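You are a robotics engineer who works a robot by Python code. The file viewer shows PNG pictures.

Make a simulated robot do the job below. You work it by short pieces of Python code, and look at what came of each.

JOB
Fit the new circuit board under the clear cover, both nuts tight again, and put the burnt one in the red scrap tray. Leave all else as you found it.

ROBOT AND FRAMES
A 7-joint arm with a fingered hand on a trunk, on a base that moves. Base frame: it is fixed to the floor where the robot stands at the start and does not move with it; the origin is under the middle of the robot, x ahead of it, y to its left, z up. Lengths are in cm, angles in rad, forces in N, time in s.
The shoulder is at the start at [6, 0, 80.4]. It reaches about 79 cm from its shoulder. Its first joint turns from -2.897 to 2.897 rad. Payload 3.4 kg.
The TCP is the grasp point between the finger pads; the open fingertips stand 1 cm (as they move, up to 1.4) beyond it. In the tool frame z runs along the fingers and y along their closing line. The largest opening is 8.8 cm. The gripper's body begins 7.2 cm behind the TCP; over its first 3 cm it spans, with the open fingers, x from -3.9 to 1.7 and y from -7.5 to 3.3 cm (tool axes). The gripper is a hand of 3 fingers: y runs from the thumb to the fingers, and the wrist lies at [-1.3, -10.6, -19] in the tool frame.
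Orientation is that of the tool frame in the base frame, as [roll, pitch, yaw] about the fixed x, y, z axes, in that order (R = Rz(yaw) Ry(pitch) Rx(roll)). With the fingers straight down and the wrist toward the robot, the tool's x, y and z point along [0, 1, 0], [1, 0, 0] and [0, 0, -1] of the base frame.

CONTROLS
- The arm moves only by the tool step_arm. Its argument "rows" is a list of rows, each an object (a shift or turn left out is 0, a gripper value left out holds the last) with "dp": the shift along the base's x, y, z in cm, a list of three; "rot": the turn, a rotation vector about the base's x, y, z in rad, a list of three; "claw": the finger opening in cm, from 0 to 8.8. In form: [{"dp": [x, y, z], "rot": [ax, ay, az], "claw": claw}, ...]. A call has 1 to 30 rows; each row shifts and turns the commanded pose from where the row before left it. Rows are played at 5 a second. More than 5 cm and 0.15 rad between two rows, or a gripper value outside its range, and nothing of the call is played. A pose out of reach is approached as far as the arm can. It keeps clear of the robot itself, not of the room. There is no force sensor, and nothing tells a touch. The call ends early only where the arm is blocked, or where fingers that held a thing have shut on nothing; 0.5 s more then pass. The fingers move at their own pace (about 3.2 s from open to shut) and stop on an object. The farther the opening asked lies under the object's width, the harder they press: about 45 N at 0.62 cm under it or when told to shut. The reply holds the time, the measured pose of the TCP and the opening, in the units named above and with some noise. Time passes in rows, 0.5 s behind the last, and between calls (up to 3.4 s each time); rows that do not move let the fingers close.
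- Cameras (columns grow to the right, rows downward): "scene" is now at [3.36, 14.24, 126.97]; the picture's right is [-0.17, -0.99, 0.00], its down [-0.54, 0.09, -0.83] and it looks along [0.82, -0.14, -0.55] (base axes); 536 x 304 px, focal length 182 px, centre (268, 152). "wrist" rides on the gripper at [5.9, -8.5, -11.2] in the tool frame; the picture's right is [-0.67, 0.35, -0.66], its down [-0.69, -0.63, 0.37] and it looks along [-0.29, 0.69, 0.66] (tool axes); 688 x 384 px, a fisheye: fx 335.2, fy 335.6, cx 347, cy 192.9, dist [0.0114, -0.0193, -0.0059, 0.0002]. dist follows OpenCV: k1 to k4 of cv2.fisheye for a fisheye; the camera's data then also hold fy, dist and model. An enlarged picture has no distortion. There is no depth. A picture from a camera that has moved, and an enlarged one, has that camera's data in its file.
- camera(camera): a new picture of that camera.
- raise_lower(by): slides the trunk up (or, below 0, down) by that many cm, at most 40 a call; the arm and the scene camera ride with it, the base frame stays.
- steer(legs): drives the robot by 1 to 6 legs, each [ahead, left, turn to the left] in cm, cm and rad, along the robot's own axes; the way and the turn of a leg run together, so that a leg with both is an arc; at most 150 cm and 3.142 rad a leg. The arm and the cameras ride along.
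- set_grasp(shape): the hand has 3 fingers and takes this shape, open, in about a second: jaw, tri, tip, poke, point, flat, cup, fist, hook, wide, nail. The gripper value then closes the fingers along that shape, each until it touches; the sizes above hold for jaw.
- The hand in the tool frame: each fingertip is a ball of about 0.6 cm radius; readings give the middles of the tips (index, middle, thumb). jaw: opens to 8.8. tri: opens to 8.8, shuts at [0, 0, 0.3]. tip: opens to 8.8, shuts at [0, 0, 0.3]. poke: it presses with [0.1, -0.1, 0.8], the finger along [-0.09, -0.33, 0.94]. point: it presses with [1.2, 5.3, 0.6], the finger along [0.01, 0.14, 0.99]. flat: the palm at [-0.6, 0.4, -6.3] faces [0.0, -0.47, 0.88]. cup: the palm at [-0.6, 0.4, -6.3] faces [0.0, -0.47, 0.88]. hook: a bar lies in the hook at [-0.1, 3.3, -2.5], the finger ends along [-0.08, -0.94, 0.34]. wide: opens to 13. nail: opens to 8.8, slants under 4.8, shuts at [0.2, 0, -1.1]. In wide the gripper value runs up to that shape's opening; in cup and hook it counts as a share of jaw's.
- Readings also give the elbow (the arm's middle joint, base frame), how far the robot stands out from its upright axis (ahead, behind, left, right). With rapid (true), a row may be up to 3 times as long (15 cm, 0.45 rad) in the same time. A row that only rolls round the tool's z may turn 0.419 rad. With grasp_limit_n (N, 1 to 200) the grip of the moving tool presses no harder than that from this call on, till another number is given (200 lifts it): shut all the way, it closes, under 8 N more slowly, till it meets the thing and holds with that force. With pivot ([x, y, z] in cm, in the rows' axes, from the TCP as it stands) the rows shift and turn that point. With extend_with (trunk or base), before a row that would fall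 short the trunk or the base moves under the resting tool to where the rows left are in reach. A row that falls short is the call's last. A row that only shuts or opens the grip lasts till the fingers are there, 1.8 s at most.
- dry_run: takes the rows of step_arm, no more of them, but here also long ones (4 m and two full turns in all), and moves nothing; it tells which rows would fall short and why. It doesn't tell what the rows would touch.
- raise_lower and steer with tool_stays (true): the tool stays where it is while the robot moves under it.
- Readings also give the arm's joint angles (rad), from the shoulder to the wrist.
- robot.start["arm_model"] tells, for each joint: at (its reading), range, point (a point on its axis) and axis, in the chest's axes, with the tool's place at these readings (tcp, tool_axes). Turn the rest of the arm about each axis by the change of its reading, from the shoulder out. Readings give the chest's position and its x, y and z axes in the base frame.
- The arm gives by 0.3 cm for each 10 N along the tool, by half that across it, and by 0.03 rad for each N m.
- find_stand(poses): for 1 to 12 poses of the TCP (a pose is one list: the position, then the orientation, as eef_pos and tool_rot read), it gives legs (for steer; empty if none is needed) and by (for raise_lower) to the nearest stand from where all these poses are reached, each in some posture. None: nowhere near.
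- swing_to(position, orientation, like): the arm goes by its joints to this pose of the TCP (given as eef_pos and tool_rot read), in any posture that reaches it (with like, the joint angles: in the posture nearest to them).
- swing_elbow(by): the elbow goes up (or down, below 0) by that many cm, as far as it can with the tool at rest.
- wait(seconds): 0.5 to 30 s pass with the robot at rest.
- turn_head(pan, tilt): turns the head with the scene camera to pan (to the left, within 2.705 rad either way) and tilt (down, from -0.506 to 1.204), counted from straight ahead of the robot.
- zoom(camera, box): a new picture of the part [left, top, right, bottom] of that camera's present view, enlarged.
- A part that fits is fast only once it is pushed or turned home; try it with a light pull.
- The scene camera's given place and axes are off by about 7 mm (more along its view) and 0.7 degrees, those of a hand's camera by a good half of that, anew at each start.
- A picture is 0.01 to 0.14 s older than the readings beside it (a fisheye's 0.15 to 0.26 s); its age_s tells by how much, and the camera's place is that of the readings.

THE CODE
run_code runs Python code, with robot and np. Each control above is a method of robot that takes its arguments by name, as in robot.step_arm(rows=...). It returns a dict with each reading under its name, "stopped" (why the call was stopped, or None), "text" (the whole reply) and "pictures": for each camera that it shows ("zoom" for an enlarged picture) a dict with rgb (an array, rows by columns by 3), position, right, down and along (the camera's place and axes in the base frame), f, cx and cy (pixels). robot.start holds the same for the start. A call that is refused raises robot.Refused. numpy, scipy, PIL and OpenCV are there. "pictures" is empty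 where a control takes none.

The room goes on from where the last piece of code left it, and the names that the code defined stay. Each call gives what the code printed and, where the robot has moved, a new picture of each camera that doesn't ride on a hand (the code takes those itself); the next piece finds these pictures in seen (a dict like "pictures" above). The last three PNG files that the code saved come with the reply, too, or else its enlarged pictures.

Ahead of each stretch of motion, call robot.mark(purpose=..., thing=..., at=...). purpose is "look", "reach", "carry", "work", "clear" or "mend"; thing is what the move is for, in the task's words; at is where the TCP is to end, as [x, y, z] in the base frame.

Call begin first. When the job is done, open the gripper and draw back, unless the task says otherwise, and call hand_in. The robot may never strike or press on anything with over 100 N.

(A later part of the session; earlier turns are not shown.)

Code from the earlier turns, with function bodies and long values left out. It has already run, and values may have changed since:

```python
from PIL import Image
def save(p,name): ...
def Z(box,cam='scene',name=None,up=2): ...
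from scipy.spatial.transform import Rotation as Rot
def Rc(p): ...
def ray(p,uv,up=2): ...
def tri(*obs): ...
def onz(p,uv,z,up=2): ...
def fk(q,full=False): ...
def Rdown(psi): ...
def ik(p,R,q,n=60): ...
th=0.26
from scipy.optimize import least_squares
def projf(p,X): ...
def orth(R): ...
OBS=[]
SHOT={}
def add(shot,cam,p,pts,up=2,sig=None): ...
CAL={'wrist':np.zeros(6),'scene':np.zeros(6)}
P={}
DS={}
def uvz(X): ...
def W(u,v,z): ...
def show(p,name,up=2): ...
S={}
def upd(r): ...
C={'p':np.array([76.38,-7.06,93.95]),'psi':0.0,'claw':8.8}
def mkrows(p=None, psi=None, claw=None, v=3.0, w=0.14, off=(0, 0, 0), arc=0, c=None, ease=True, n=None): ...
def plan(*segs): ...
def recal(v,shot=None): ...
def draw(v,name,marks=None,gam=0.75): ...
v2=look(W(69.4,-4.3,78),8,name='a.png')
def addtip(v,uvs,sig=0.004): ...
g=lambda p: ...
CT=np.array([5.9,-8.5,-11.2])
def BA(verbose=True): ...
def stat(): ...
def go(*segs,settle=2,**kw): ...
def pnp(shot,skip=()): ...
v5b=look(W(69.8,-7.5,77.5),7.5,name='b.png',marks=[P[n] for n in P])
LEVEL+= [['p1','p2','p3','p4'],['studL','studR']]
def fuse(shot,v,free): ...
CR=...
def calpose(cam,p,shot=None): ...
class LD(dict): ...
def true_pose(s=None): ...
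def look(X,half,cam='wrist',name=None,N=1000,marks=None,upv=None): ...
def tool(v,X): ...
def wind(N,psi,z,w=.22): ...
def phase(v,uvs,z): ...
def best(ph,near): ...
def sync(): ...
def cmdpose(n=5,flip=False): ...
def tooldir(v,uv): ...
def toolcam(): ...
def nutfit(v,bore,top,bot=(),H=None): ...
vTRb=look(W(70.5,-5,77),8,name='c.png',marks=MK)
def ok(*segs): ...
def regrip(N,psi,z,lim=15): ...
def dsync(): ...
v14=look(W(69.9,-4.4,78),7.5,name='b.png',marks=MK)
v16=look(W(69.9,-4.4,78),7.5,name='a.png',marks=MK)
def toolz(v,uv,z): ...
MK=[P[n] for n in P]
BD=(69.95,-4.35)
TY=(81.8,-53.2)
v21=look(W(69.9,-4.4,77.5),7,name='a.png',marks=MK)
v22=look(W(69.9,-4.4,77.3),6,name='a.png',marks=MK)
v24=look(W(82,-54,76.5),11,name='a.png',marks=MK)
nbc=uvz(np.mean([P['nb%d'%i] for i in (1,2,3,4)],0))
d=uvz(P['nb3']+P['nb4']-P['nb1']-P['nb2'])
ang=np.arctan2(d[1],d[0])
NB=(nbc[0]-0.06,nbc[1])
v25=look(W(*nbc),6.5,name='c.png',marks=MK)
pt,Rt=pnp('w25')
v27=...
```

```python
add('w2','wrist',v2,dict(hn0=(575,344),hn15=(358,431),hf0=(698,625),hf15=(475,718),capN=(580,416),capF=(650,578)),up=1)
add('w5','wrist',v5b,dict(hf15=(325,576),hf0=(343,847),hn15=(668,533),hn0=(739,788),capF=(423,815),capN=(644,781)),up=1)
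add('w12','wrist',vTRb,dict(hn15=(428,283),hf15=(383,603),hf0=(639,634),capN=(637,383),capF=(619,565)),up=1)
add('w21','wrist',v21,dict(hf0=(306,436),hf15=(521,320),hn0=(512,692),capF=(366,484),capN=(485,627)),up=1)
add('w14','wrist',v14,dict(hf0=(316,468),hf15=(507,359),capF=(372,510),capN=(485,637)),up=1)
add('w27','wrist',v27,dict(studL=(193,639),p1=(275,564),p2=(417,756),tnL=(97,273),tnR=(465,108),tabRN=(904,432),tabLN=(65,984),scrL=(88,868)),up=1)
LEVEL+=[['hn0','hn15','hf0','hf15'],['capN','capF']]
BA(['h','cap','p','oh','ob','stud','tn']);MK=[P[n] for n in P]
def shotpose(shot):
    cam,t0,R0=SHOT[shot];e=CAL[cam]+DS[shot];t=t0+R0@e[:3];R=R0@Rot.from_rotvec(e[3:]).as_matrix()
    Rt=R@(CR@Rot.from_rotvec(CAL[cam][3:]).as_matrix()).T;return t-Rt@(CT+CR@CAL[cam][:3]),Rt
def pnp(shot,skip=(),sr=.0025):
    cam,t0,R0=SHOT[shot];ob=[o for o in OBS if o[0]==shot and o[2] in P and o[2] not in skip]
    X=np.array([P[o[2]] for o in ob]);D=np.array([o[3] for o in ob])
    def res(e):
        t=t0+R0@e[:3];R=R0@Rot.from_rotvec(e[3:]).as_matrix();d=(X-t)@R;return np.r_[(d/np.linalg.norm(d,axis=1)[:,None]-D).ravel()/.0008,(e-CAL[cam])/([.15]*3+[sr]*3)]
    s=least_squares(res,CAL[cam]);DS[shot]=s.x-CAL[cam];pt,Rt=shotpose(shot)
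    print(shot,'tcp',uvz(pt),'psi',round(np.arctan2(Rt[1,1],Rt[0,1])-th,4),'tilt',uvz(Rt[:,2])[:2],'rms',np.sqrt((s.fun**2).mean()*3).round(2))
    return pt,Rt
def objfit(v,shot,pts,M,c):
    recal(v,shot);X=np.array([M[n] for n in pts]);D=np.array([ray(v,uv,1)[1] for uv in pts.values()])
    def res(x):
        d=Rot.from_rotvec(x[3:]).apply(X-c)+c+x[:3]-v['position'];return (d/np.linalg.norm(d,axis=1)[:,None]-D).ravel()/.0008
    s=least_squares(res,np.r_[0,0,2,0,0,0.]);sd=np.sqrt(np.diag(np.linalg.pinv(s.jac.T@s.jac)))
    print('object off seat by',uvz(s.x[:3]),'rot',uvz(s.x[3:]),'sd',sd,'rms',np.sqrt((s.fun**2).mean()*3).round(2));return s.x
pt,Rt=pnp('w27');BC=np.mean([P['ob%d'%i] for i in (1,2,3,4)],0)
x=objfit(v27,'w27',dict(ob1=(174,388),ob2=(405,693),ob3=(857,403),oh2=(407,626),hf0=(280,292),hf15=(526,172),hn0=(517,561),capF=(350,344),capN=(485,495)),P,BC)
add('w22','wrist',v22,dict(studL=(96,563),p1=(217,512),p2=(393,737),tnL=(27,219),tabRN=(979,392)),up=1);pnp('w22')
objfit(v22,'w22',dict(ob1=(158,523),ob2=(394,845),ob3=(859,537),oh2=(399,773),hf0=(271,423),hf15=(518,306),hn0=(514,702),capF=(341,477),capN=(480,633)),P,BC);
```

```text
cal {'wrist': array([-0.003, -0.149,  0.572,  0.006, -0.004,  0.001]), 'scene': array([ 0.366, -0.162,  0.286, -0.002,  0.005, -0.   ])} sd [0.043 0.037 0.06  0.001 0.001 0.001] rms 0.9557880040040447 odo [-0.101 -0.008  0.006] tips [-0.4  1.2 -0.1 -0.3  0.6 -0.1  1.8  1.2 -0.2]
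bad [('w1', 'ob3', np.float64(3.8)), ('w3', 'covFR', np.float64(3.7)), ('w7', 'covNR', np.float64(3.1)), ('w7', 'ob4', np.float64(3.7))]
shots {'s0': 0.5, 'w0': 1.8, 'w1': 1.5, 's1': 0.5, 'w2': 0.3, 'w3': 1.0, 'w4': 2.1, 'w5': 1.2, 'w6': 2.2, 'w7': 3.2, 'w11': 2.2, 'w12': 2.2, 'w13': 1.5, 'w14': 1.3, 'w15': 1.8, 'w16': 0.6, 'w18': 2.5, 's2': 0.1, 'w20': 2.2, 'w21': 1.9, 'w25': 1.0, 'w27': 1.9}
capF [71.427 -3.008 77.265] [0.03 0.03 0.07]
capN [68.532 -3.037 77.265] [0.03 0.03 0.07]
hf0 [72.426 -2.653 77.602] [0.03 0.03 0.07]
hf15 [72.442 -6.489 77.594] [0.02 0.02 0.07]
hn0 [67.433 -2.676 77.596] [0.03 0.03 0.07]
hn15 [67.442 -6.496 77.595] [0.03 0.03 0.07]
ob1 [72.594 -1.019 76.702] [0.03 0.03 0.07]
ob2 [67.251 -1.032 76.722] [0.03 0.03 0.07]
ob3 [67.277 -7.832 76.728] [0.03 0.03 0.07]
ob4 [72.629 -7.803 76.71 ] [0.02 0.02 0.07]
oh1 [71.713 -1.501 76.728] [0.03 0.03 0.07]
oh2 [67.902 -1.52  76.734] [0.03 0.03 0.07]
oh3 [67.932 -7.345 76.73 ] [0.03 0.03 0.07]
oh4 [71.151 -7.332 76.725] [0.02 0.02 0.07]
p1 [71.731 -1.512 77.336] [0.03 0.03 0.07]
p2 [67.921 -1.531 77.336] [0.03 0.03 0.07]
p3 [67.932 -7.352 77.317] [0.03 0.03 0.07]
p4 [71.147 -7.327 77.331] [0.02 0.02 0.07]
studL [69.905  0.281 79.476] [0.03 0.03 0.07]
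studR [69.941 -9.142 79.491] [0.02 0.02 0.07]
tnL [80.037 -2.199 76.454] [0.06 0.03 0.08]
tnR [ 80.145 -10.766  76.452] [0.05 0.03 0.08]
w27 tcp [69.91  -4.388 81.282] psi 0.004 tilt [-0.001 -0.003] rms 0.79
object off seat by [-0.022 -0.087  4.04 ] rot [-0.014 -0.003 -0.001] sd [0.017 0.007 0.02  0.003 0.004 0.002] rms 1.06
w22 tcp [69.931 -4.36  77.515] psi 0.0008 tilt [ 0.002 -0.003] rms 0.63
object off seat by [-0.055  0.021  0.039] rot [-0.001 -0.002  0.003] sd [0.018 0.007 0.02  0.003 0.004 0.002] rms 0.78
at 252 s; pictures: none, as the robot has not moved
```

```python
c=uvz(C['p'])
go(dict(p=(c[0]+.02,c[1]+.09,c[2]-3.0),psi=C['psi']+.002,v=1.0),settle=3)
v28=look(W(69.9,-4.4,77.6),6,name='a.png',marks=MK)
```

```text
t 253.9 uvz [69.944 -4.398 77.987] cmd [69.97 -4.26 78.3 ] psi 0.002/0.005 tilt [-0.005 -0.002] gap 4.79 stop None
  tips [[0.58, 2.94, 0.35], [-1.04, 3.1, 0.36], [-0.1, -3.11, 0.3]] q [-0.581, 0.026, -0.265, 2.407, -1.103, 0.204, 1.351]
at 254 s; pictures: scene, a.png
```

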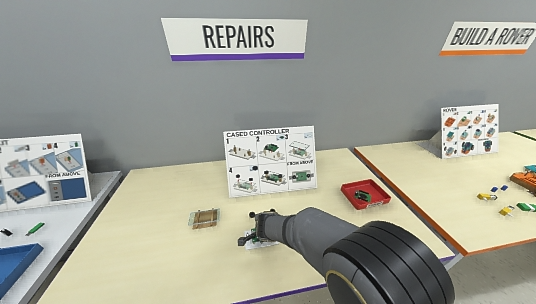

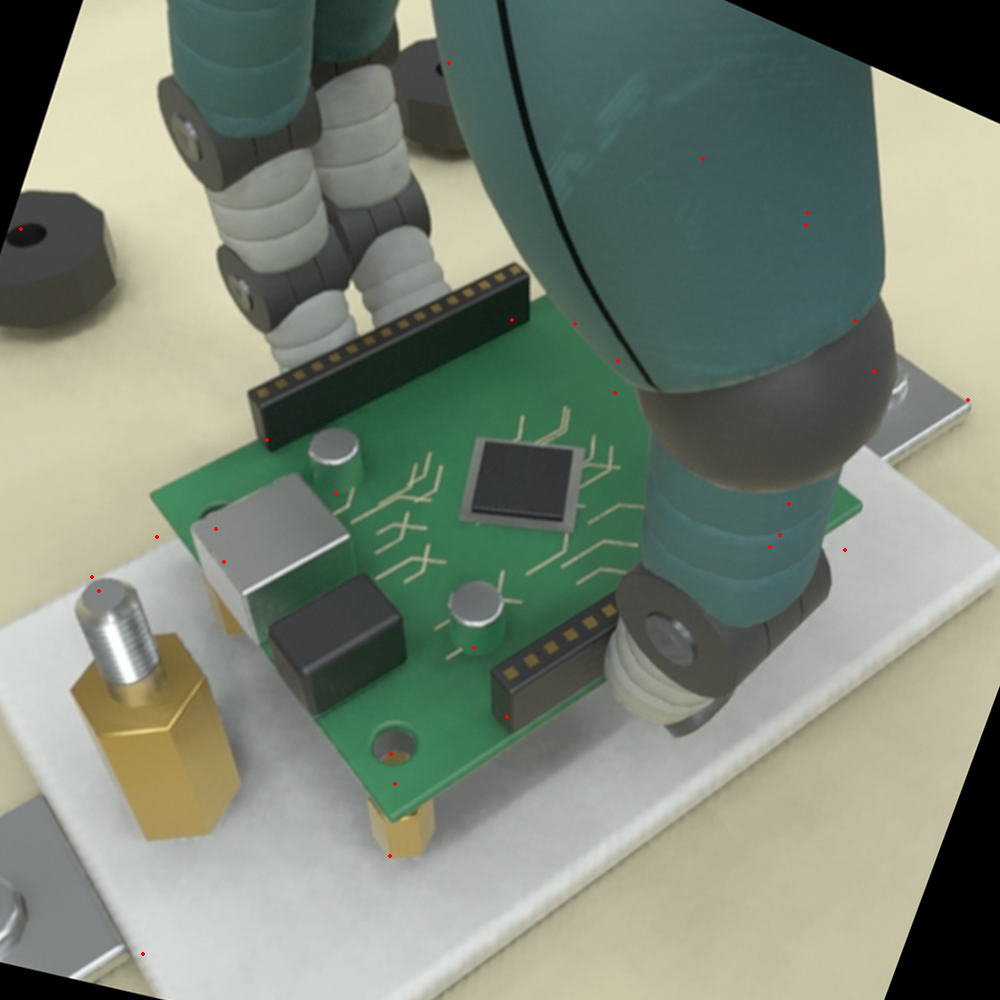

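```python
add('w28','wrist',v28,dict(studL=(105,594),tnL=(26,235),tabRN=(972,404)),up=1)
v28b=look(W(69.9,1.5,76),4,name='a.png',marks=MK,N=700)
pnp('w28')
x=objfit(v28,'w28',dict(ob1=(149,495),ob2=(392,816),ob3=(864,503),oh2=(395,743),hf0=(262,393),hf15=(516,271),hn0=(510,673),capF=(334,446),capN=(476,603)),P,BC)
v28c=look(P['p2'],1.3,name='b.png',N=600)
```

```text
w28 tcp [70.022 -4.355 78.051] psi 0.0039 tilt [ 0.001 -0.003] rms 0.79
object off seat by [ 0.068 -0.041  0.832] rot [-0.013 -0.001 -0.   ] sd [0.017 0.007 0.02  0.003 0.004 0.002] rms 1.16
at 254 s; pictures: a.png, b.png
```

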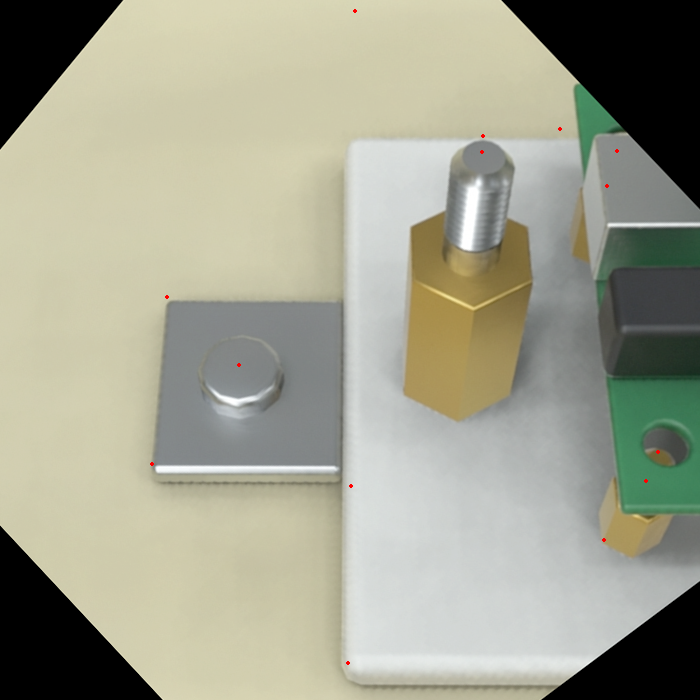

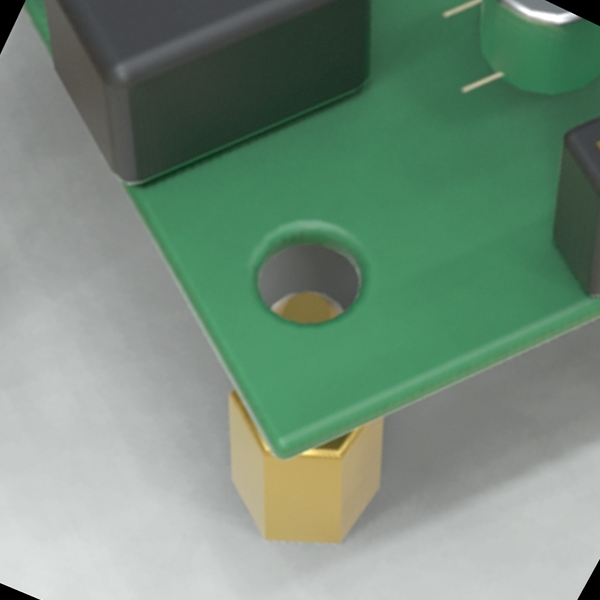

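```python
c=uvz(C['p'])
go(dict(p=(c[0]-.07,c[1]+.04,c[2]-.1),n=1),dict(p=(c[0]-.07,c[1]+.04,c[2]-.9),v=.25),settle=2)
v29=look(W(69.9,-4.4,77.3),6,name='a.png',marks=MK)
```

```text
t 255.8 uvz [69.964 -4.35  77.166] cmd [69.9  -4.22 77.4 ] psi 0.004/0.005 tilt [-0.003 -0.002] gap 4.74 stop None
  tips [[0.58, 2.94, 0.35], [-0.9, 2.96, 0.3], [0.11, -3.11, 0.2]] q [-0.59, 0.054, -0.274, 2.412, -1.243, 0.185, 1.497]
at 256 s; pictures: scene, a.png
```

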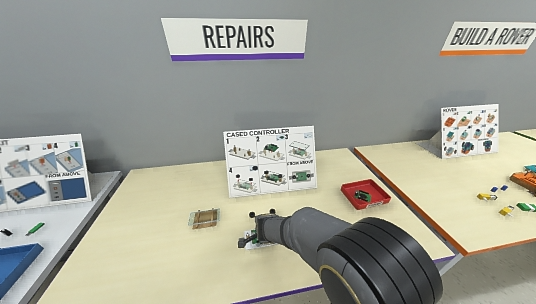

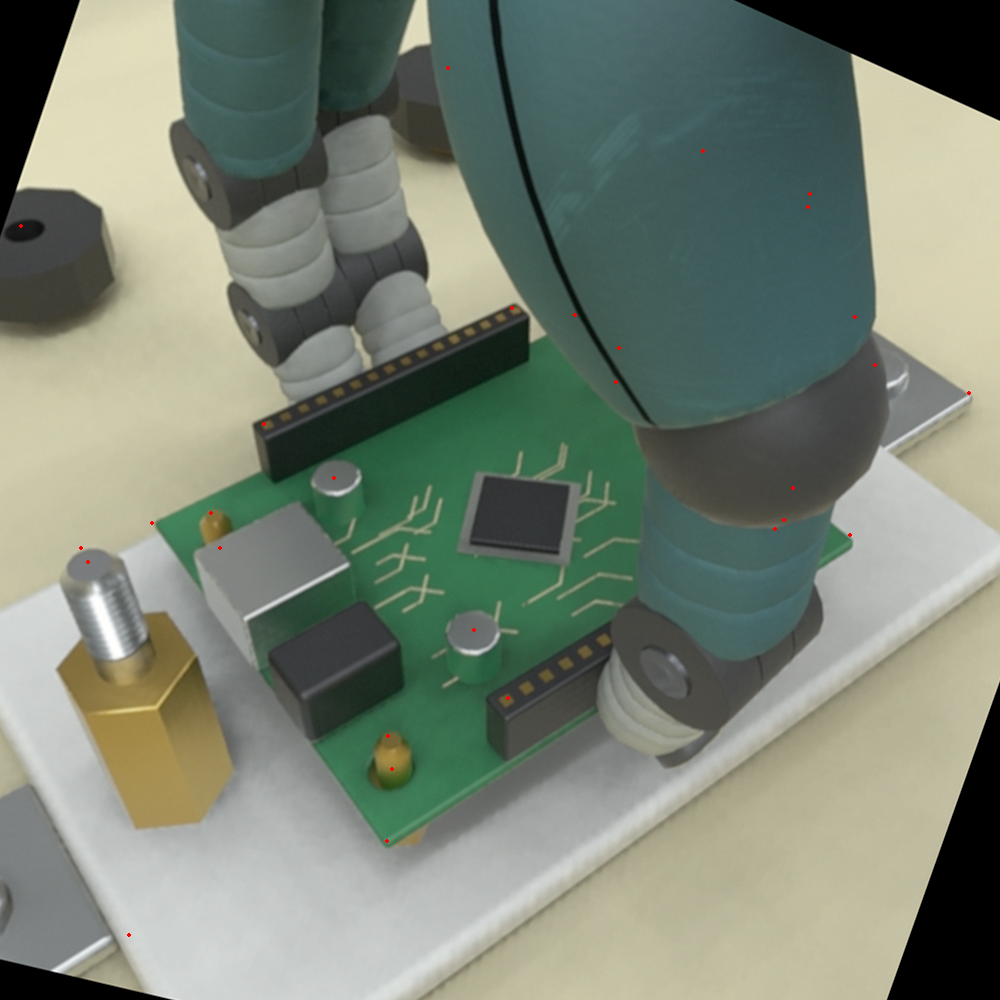

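```python
c=uvz(C['p'])
robot.mark(purpose='work',thing='the new circuit board',at=W(c[0],c[1],77.1).tolist())
go(dict(p=(c[0],c[1]-.03,c[2]-.15),n=1),settle=0)
robot.mark(purpose='clear',thing='the new circuit board',at=W(c[0],c[1],81.3).tolist())
go(dict(claw=7.4),dict(p=(c[0],c[1],81.5),v=1.8),settle=2)
v30=look(W(69.9,-4.4,77.3),6.5,name='a.png',marks=MK)
```

```text
t 256.4 uvz [69.964 -4.341 77.148] cmd [69.9  -4.25 77.25] psi 0.006/0.005 tilt [-0.001 -0.002] gap 4.75 stop None
  tips [[0.58, 2.94, 0.35], [-0.9, 2.96, 0.3], [0.11, -3.11, 0.2]] q [-0.592, 0.054, -0.276, 2.414, -1.265, 0.183, 1.518]
t 259.2 uvz [69.976 -4.353 81.312] cmd [69.9  -4.22 81.5 ] psi 0.003/0.005 tilt [-0.002 -0.002] gap 7.28 stop None
  tips [[0.51, 4.28, 0.3], [-0.92, 4.28, 0.38], [0.08, -4.42, 0.2]] q [-0.586, -0.073, -0.262, 2.377, -0.782, 0.298, 1.007]
at 259 s; pictures: scene, a.png
```

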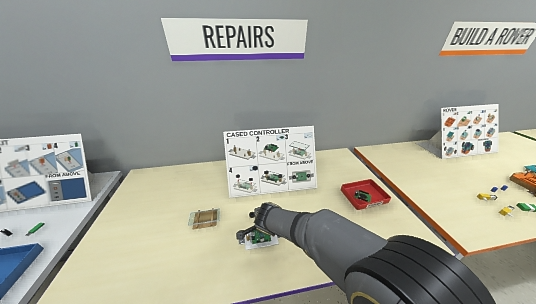

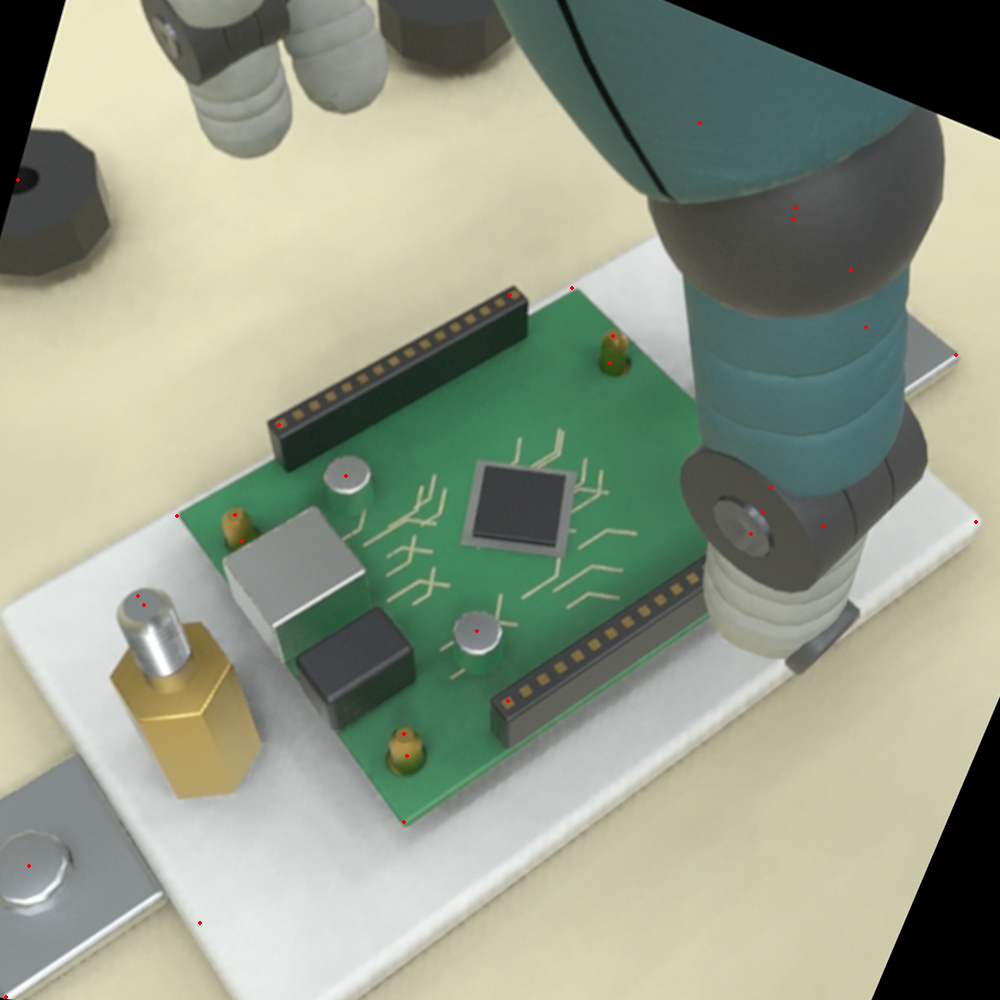

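```python
C['p']=S['pf'].copy()
robot.mark(purpose='reach',thing='the clear cover',at=W(81.97,16.72,76.8).tolist())
go(*ok(dict(p=(81.97,16.72,79.3),psi=.009,arc=1.5,claw=7.7)),settle=3)
v31=look(W(81.9,16.6,76.7),7.5,name='a.png',marks=MK)
sv=look(W(69.9,-4.4,77),7.5,cam='scene',name='b.png')
```

```text
t 262.3 uvz [81.813 16.63  79.249] cmd [81.97 16.72 79.3 ] psi 0.004/0.009 tilt [-0.004 -0.003] gap 7.58 stop None
  tips [[0.4, 4.58, 0.25], [-0.89, 4.39, 0.41], [0.01, -4.56, 0.21]] q [-0.721, 0.674, -0.077, 1.415, -0.604, 0.618, 1.089]
at 262 s; pictures: scene, a.png, b.png
```

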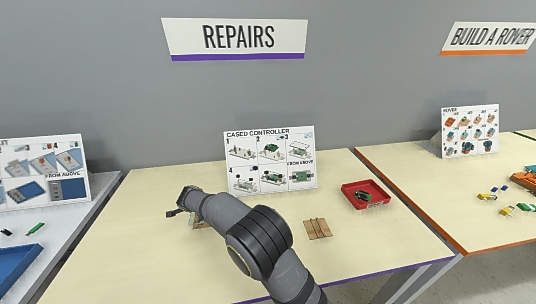

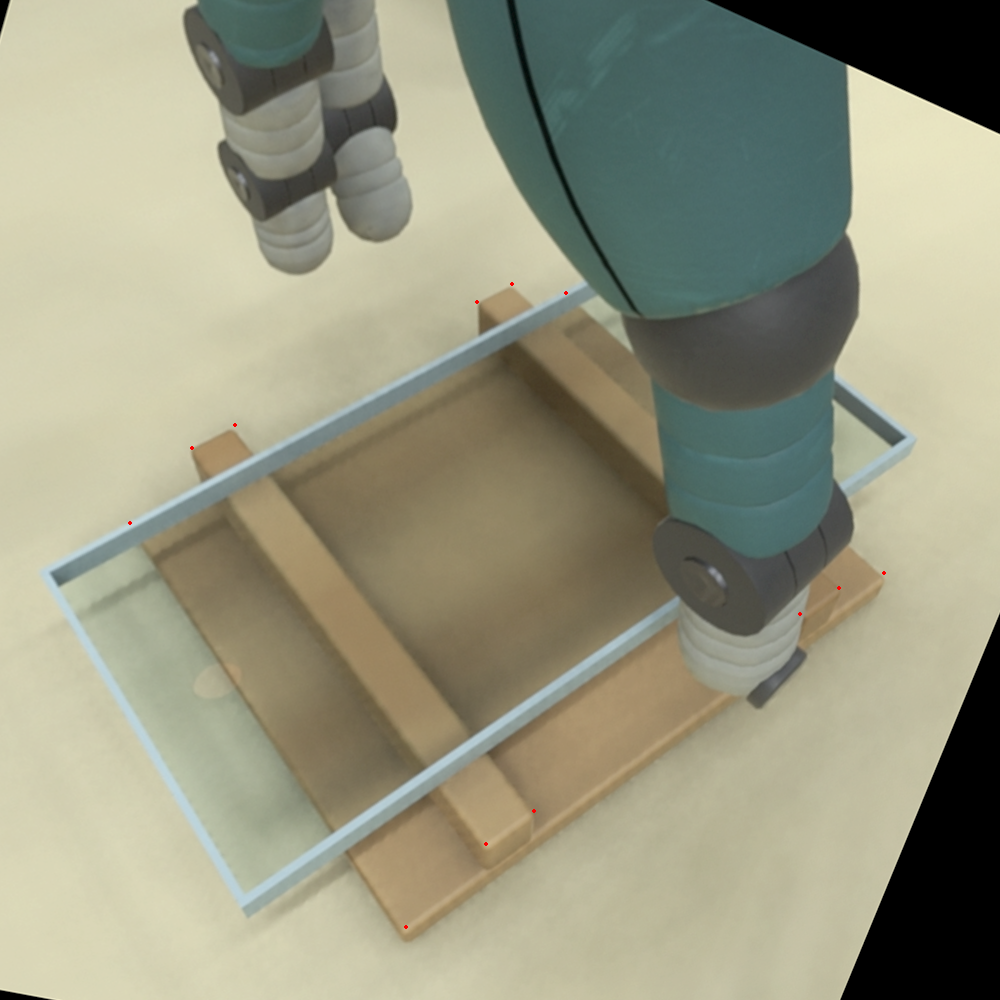

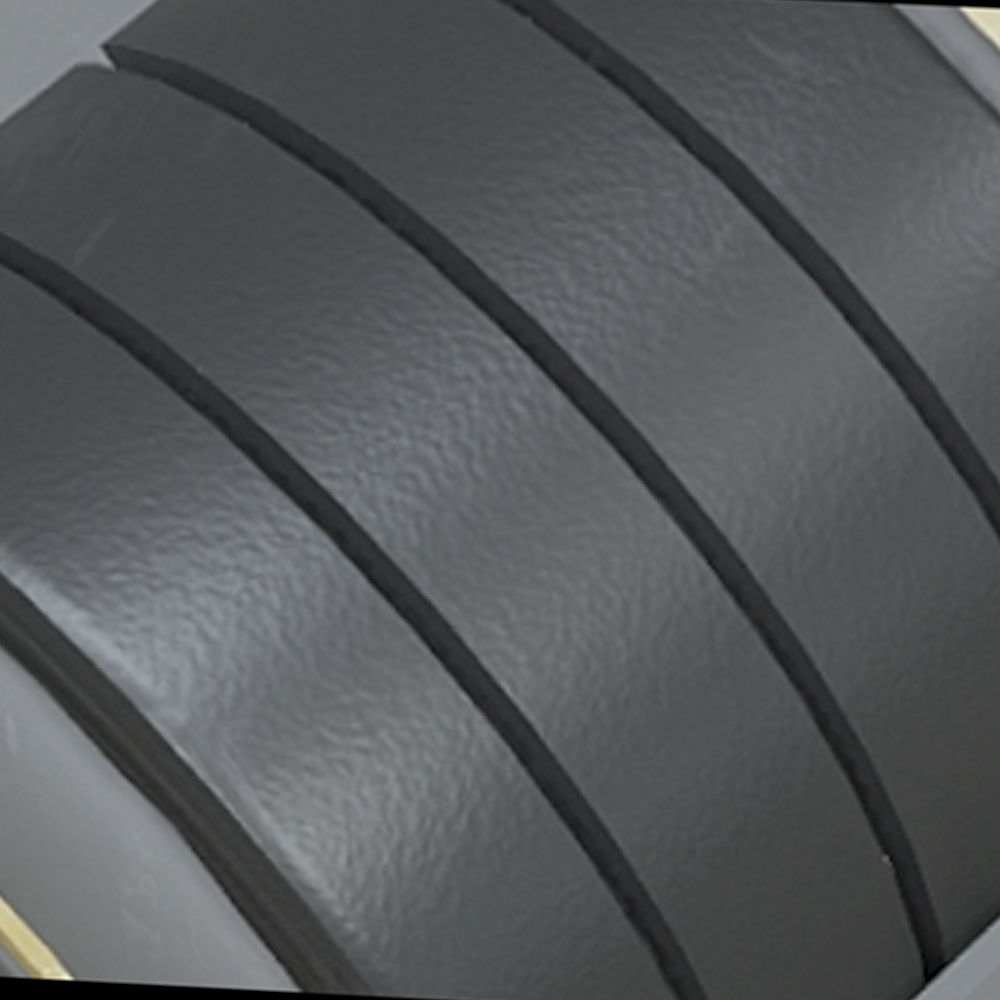

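```python
pt16,Rt16=pnp('w16');recal(v16,'w16');zc_=P['covFL'][2];print(zc_)
CM={n:onz(v16,uv,zc_,1) for n,uv in dict(FL=(41,545),NL=(233,873),NR=(918,422)).items()}
print({n:uvz(X) for n,X in CM.items()},[uvz(P[n]) for n in('covFL','covNL','covNR','covFR')])
ref=np.array([(X-pt16)@Rt16 for X in CM.values()]);print(ref)
D=np.array([tooldir(v31,uv) for uv in [(40,571),(244,905),(917,437)]])
def res(x):
    d=Rot.from_rotvec([0,0,x[3]]).apply(ref)+x[:3]-toolcam();return (d/np.linalg.norm(d,axis=1)[:,None]-D).ravel()/.001
s=least_squares(res,[0,0,2.5,0]);print(s.x,s.fun)
d=S['Rf']@s.x[:3];tgt=uvz(S['pf']+d);print(tgt)
assert abs(tgt[2]-76.85)<.2 and np.linalg.norm(d[:2])<.5
C['p']=S['pf'].copy();C['psi']=.005
tgt[2]=(tgt[2]+76.82)/2
go(dict(p=tuple(tgt),psi=C['psi']-s.x[3],v=1.0),dict(claw=4.6),dict(),settle=1,grasp_limit_n=10)
v32=look(W(81.9,16.6,76.7),7.5,name='a.png')
assert 5<S['finger_gap']<5.8
robot.mark(purpose='carry',thing='the clear cover',at=W(69.95,-4.3,78.5).tolist())
go(*ok(dict(p=(tgt[0],tgt[1],79.3),v=.9,ease=False),dict(p=(69.95,-4.3,81.0),psi=.003,arc=2.2,v=2.6)),settle=3)
v33=look(W(69.9,-4.4,79.5),8,name='b.png',marks=MK)
```

```text
w16 tcp [69.916 -4.274 78.525] psi -0.0003 tilt [ 0.001 -0.004] rms 0.78
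78.41829937839549
{'FL': array([72.785,  1.476, 78.418]), 'NL': array([67.   ,  1.437, 78.418]), 'NR': array([ 66.997, -10.376,  78.418])} [array([72.795,  1.454, 78.418]), array([67.021,  1.474, 78.413]), array([ 67.064, -10.337,  78.418]), array([ 72.879, -10.304,  78.408])]
[[ 5.751  2.867  0.087]
 [ 5.71  -2.917  0.078]
 [-6.103 -2.917  0.127]]
[ 0.227 -0.032  2.294 -0.007] [ 0.532 -1.031  0.835 -0.023  1.073 -0.406 -0.544 -0.285 -0.371]
[81.808 16.887 76.979]
t 265.0 uvz [81.829 16.843 76.906] cmd [81.808 16.887 76.9  ] psi 0.012/0.012 tilt [-0.003 -0.004] gap 5.29 stop None
  tips [[0.52, 3.28, 0.24], [-0.88, 3.29, 0.45], [0.07, -3.27, 0.35]] q [-0.738, 0.719, -0.098, 1.424, -0.625, 0.567, 1.127]
t 269.3 uvz [69.912 -4.127 81.045] cmd [69.95 -4.3  81.  ] psi 0.007/0.003 tilt [ 0.001 -0.004] gap 5.34 stop None
  tips [[0.48, 3.31, 0.4], [-0.88, 3.29, 0.45], [0.07, -3.27, 0.35]] q [-0.571, -0.066, -0.239, 2.382, -0.817, 0.29, 1.047]
at 269 s; pictures: scene, a.png, b.png
```

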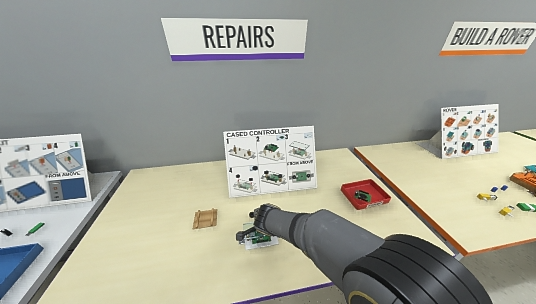

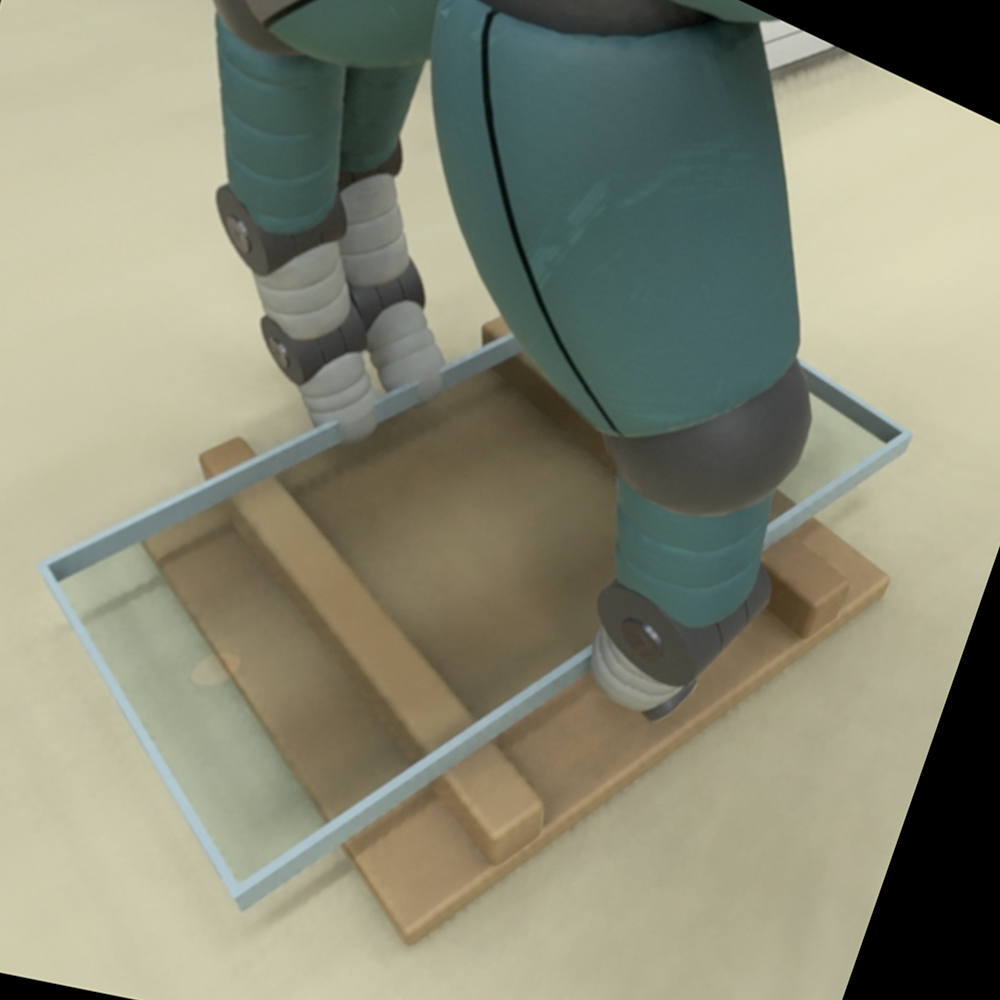

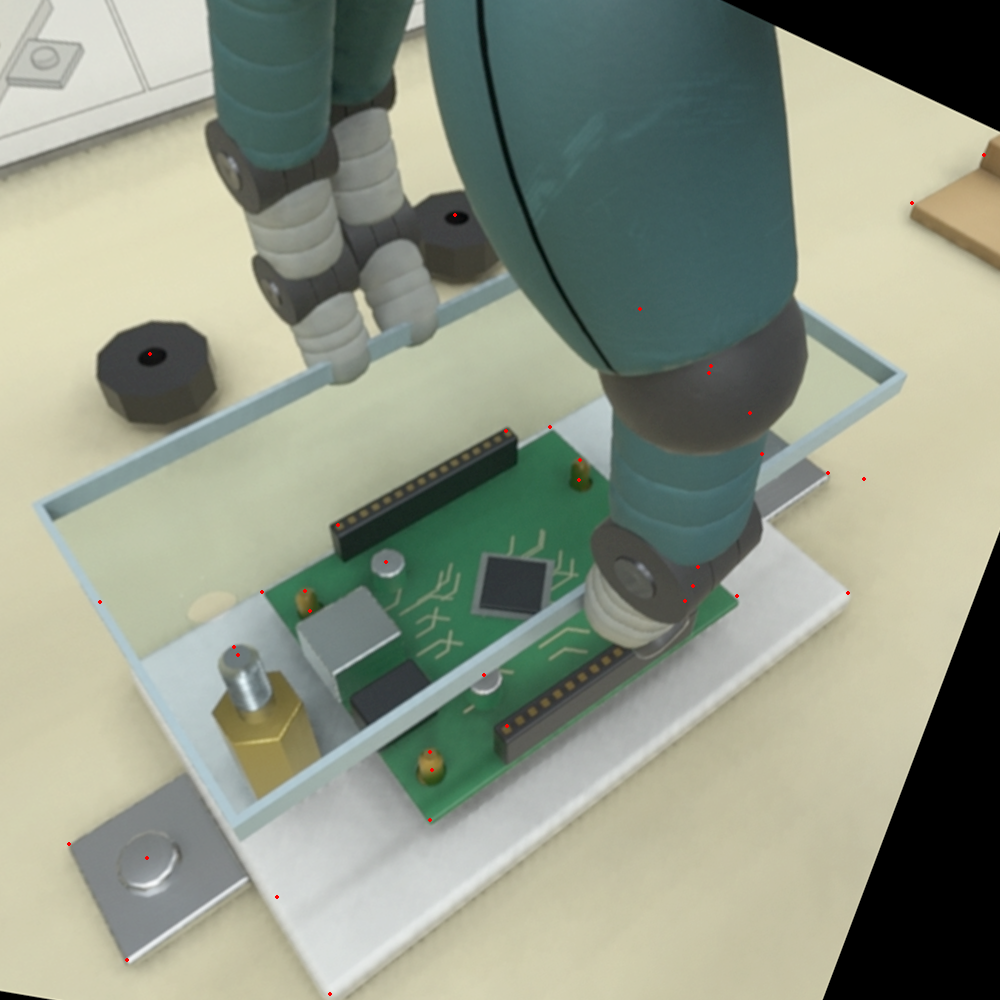

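```python
add('w33','wrist',v33,dict(studL=(238,657),p1=(305,594),p2=(430,755),p4=(581,464),tnL=(152,357),tnR=(457,218),tabRN=(829,475),tabLN=(128,962),tabLF=(69,846),scrL=(147,860)),up=1)
pnp('w33');recal(v33,'w33')
def tiles(v,uvs,z,name,half=.8):
    vs=[look(onz(v,uv,z,1),half,N=400) for uv in uvs]
    im=np.hstack([(255*(t['rgb']/255.)**1.3).astype(np.uint8) for t in vs]);Image.fromarray(im).save(name);return vs
T33=tiles(v33,[(34,505),(237,824),(907,374),(212,606)],80.8,'a.png')
print([uvz(onz(v33,uv,z,1)) for uv,z in [((34,505),80.9),((237,824),80.9),((907,374),80.9),((212,606),80.75)]])
recal(v31);print([uvz(onz(v31,uv,z,1)) for uv,z in [((40,571),76.87),((244,905),76.87),((917,437),76.87),((217,681),76.72)]])
```

```text
w33 tcp [69.932 -4.141 81.092] psi 0.0055 tilt [ 0.003 -0.003] rms 0.97
[array([72.959,  1.573, 80.9  ]), array([67.068,  1.462, 80.9  ]), array([ 67.172, -10.452,  80.9  ]), array([69.994,  0.326, 80.75 ])]
[array([84.635, 22.661, 76.87 ]), array([78.817, 22.564, 76.87 ]), array([78.966, 10.759, 76.87 ]), array([81.694, 21.442, 76.72 ])]
at 269 s; pictures: a.png
```

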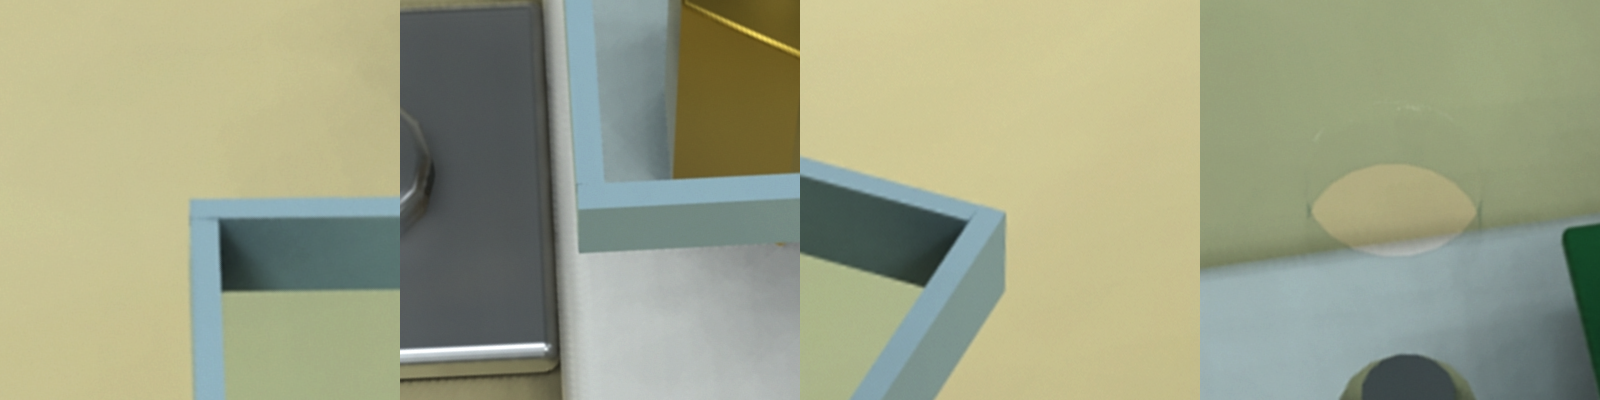

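```python
SC=(P['studL']+P['studR'])/2;SC[2]=78.42;dS=P['studL']-P['studR'];dS[2]=0;SL=np.linalg.norm(dS)/2;eV=dS/2/SL;eU=np.cross(eV,[0,0,1]);print(uvz(SC),SL,uvz(eU))
def covfit(obs,shot,Wd=5.79,L=11.81):
    rs=[ray(recal(v,shot),uv,1) for v,n,uv in obs]
    def res(x):
        t=x[6];M=dict(FL=(Wd/2,L/2,0),NL=(-Wd/2,L/2,0),NR=(-Wd/2,-L/2,0),NLb=(-Wd/2,L/2,-t),NRb=(-Wd/2,-L/2,-t),H=(0,SL,-t/2));o=[]
        for (v,n,uv),(c,d) in zip(obs,rs):
            m=M[n];X=SC+x[:3]+Rot.from_rotvec(x[3:6]).apply(m[0]*eU+m[1]*eV+[0,0,m[2]])-c;o+=list((X/np.linalg.norm(X)-d)/.0008)
        return np.r_[o,x[3:5]/.015]
    s=least_squares(res,[0,0,2,0,0,0,.35]);sd=np.sqrt(np.diag(np.linalg.pinv(s.jac.T@s.jac)))
    print('cover off seat',uvz(s.x[:3]),'rot',uvz(s.x[3:6]),'t',s.x[6].round(3),'sd',sd,'rms',np.sqrt((s.fun**2).mean()*3).round(2));return s.x
obs=[(T33[0],'FL',(190,199)),(T33[1],'NL',(178,208)),(T33[1],'NLb',(180,253)),(T33[2],'NR',(205,212)),(T33[2],'NRb',(205,290)),(T33[3],'H',(194,210))]
x=covfit(obs,'w33');covfit(obs,'w33',5.83,11.83);covfit(obs,'w33',5.8,11.78);
```

```text
[69.923 -4.431 78.42 ] 4.711546777483123 [ 1.     0.004 -0.   ]
cover off seat [-0.02   0.089  2.702] rot [ 0.007 -0.006  0.009] t 0.415 sd [0.015 0.005 0.017 0.003 0.007 0.002 0.019] rms 0.65
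cover off seat [0.013 0.08  2.665] rot [ 0.005 -0.002  0.008] t 0.415 sd [0.015 0.005 0.017 0.003 0.007 0.002 0.019] rms 0.56
cover off seat [-0.024  0.101  2.713] rot [ 0.006 -0.003  0.008] t 0.413 sd [0.015 0.005 0.017 0.003 0.007 0.002 0.019] rms 0.99
at 269 s; pictures: none, as the robot has not moved
```

```python
c=uvz(C['p'])
go(dict(p=(c[0],c[1]-.085,c[2]-1.0),psi=C['psi']-.008,v=.6),settle=3)
v34=look(W(69.9,-4.4,79),8,name='a.png',marks=MK)
zz=80.1;T34=[look(SC+m[0]*eU+m[1]*eV+[0,0,zz-78.42+m[2]],.8,N=400) for m in [(2.9,5.9,0),(-2.9,5.9,0),(-2.9,-5.9,0),(0,SL,-.2)]]
Image.fromarray(np.hstack([(255*(t['rgb']/255.)**1.3).astype(np.uint8) for t in T34])).save('b.png')
```

```text
t 271.0 uvz [69.943 -4.338 79.957] cmd [69.95  -4.385 80.   ] psi -0.004/-0.005 tilt [-0.    -0.004] gap 5.31 stop None
  tips [[0.52, 3.31, 0.32], [-0.88, 3.29, 0.45], [0.07, -3.27, 0.35]] q [-0.555, -0.035, -0.229, 2.393, -0.911, 0.262, 1.154]
at 271 s; pictures: scene, a.png, b.png
```

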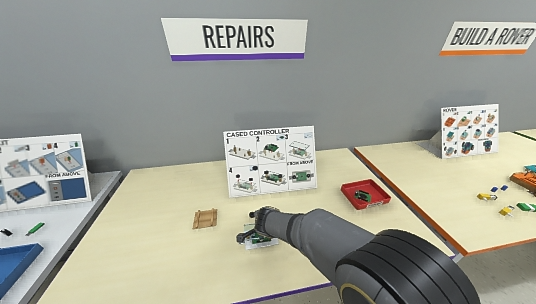

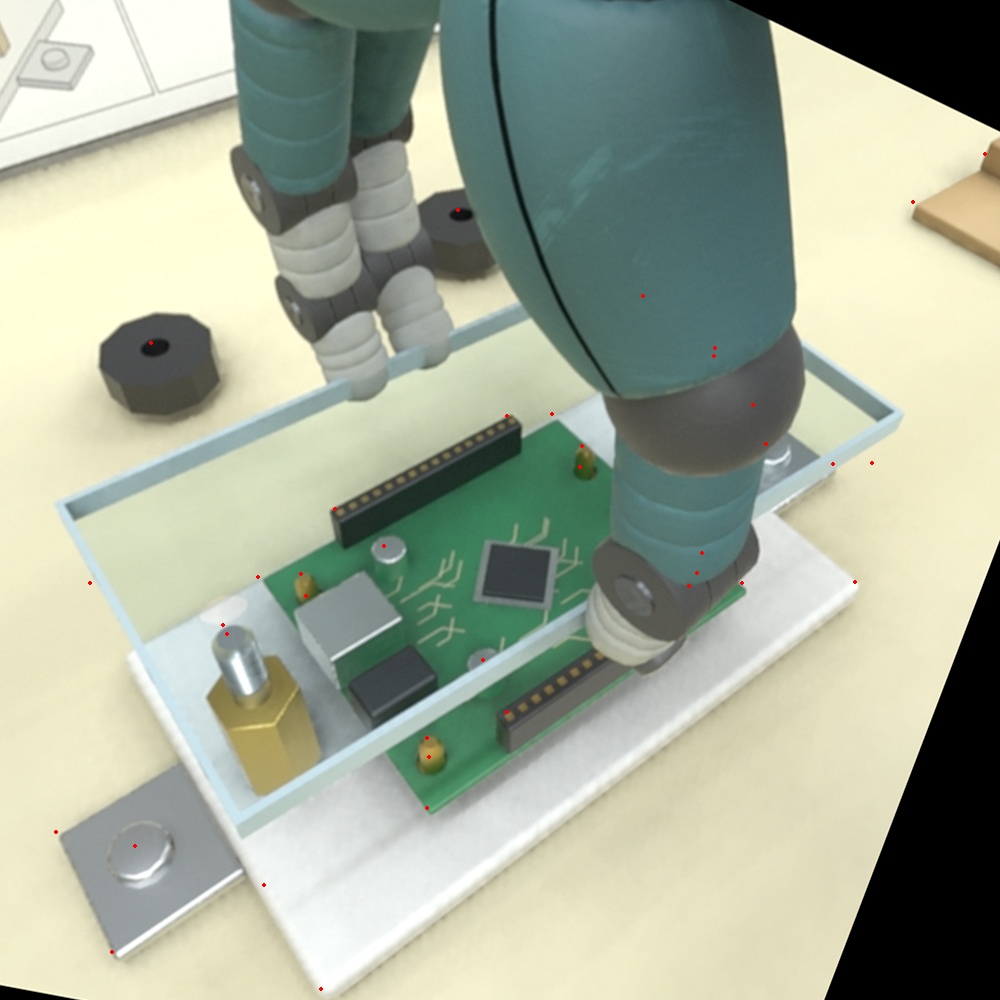

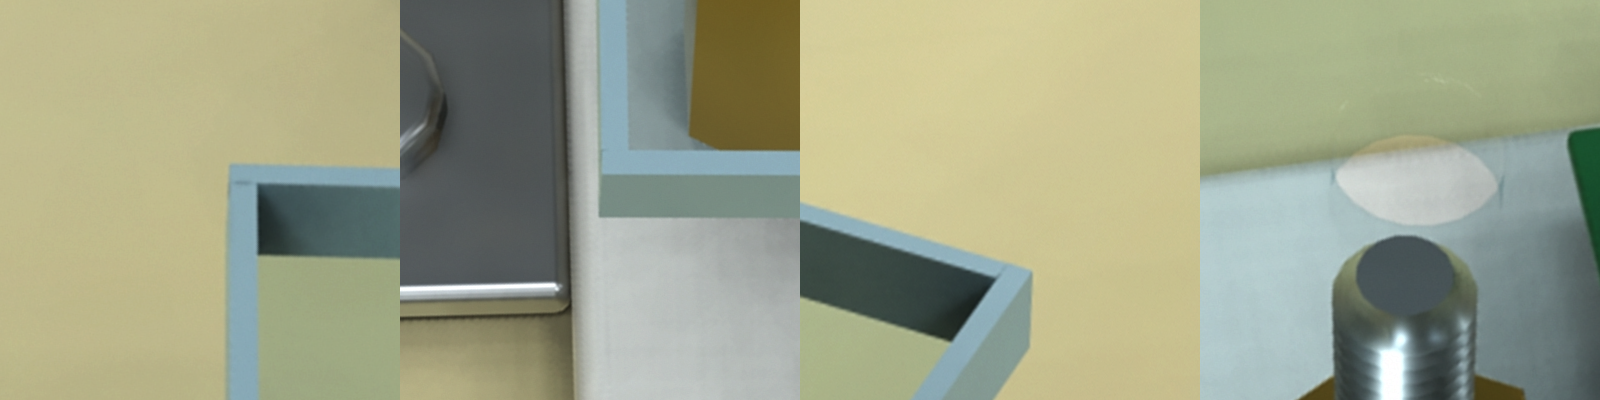

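```python
add('w34','wrist',v34,dict(p1=(303,579),p2=(430,743),p4=(586,450),tnL=(155,347),tnR=(461,215),tabLN=(116,956),tabLF=(59,837),scrL=(139,851)),up=1)
add('w34','wrist',T34[3],dict(studL=(205,275)),up=1)
pnp('w34')
obs=[(T34[0],'FL',(230,164)),(T34[1],'NL',(200,174)),(T34[1],'NLb',(200,217)),(T34[2],'NR',(232,272)),(T34[2],'NRb',(230,348)),(T34[3],'H',(217,180))]
x=covfit(obs,'w34',5.81,11.82)
```

```text
w34 tcp [70.009 -4.3   80.019] psi -0.002 tilt [ 0.004 -0.004] rms 0.88
cover off seat [ 0.048 -0.064  1.603] rot [ 0.029 -0.015 -0.019] t 0.412 sd [0.015 0.005 0.017 0.003 0.007 0.002 0.019] rms 1.07
at 271 s; pictures: none, as the robot has not moved
```

```python
def covtiles(zz,name):
    T=[look(SC+m[0]*eU+m[1]*eV+[0,0,zz-78.42+m[2]],.8,N=400) for m in [(2.9,5.9,0),(-2.9,5.9,0),(-2.9,-5.9,0),(0,SL,-.2)]]
    Image.fromarray(np.hstack([(255*(t['rgb']/255.)**1.3).astype(np.uint8) for t in T])).save(name);return T
upd(robot.wait(seconds=.5));stat();T35=covtiles(80.1,'a.png')
upd(robot.wait(seconds=.5));stat();T36=covtiles(80.1,'b.png')
v36=look(W(69.9,-4.4,79.8),4,name='c.png')
```

```text
t 271.5 uvz [69.943 -4.338 79.957] cmd [69.95  -4.385 80.   ] psi -0.004/-0.005 tilt [-0.    -0.004] gap 5.31 stop None
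  tips [[0.53, 3.2, 0.18], [-0.88, 3.29, 0.45], [-0.06, -3.32, 0.29]] q [-0.555, -0.035, -0.229, 2.393, -0.911, 0.262, 1.154]
t 272.0 uvz [69.943 -4.338 79.957] cmd [69.95  -4.385 80.   ] psi -0.004/-0.005 tilt [-0.    -0.004] gap 5.31 stop None
  tips [[0.53, 3.2, 0.18], [-0.88, 3.29, 0.45], [-0.06, -3.32, 0.29]] q [-0.555, -0.035, -0.229, 2.393, -0.911, 0.262, 1.154]
at 272 s; pictures: scene, a.png, b.png, c.png
```

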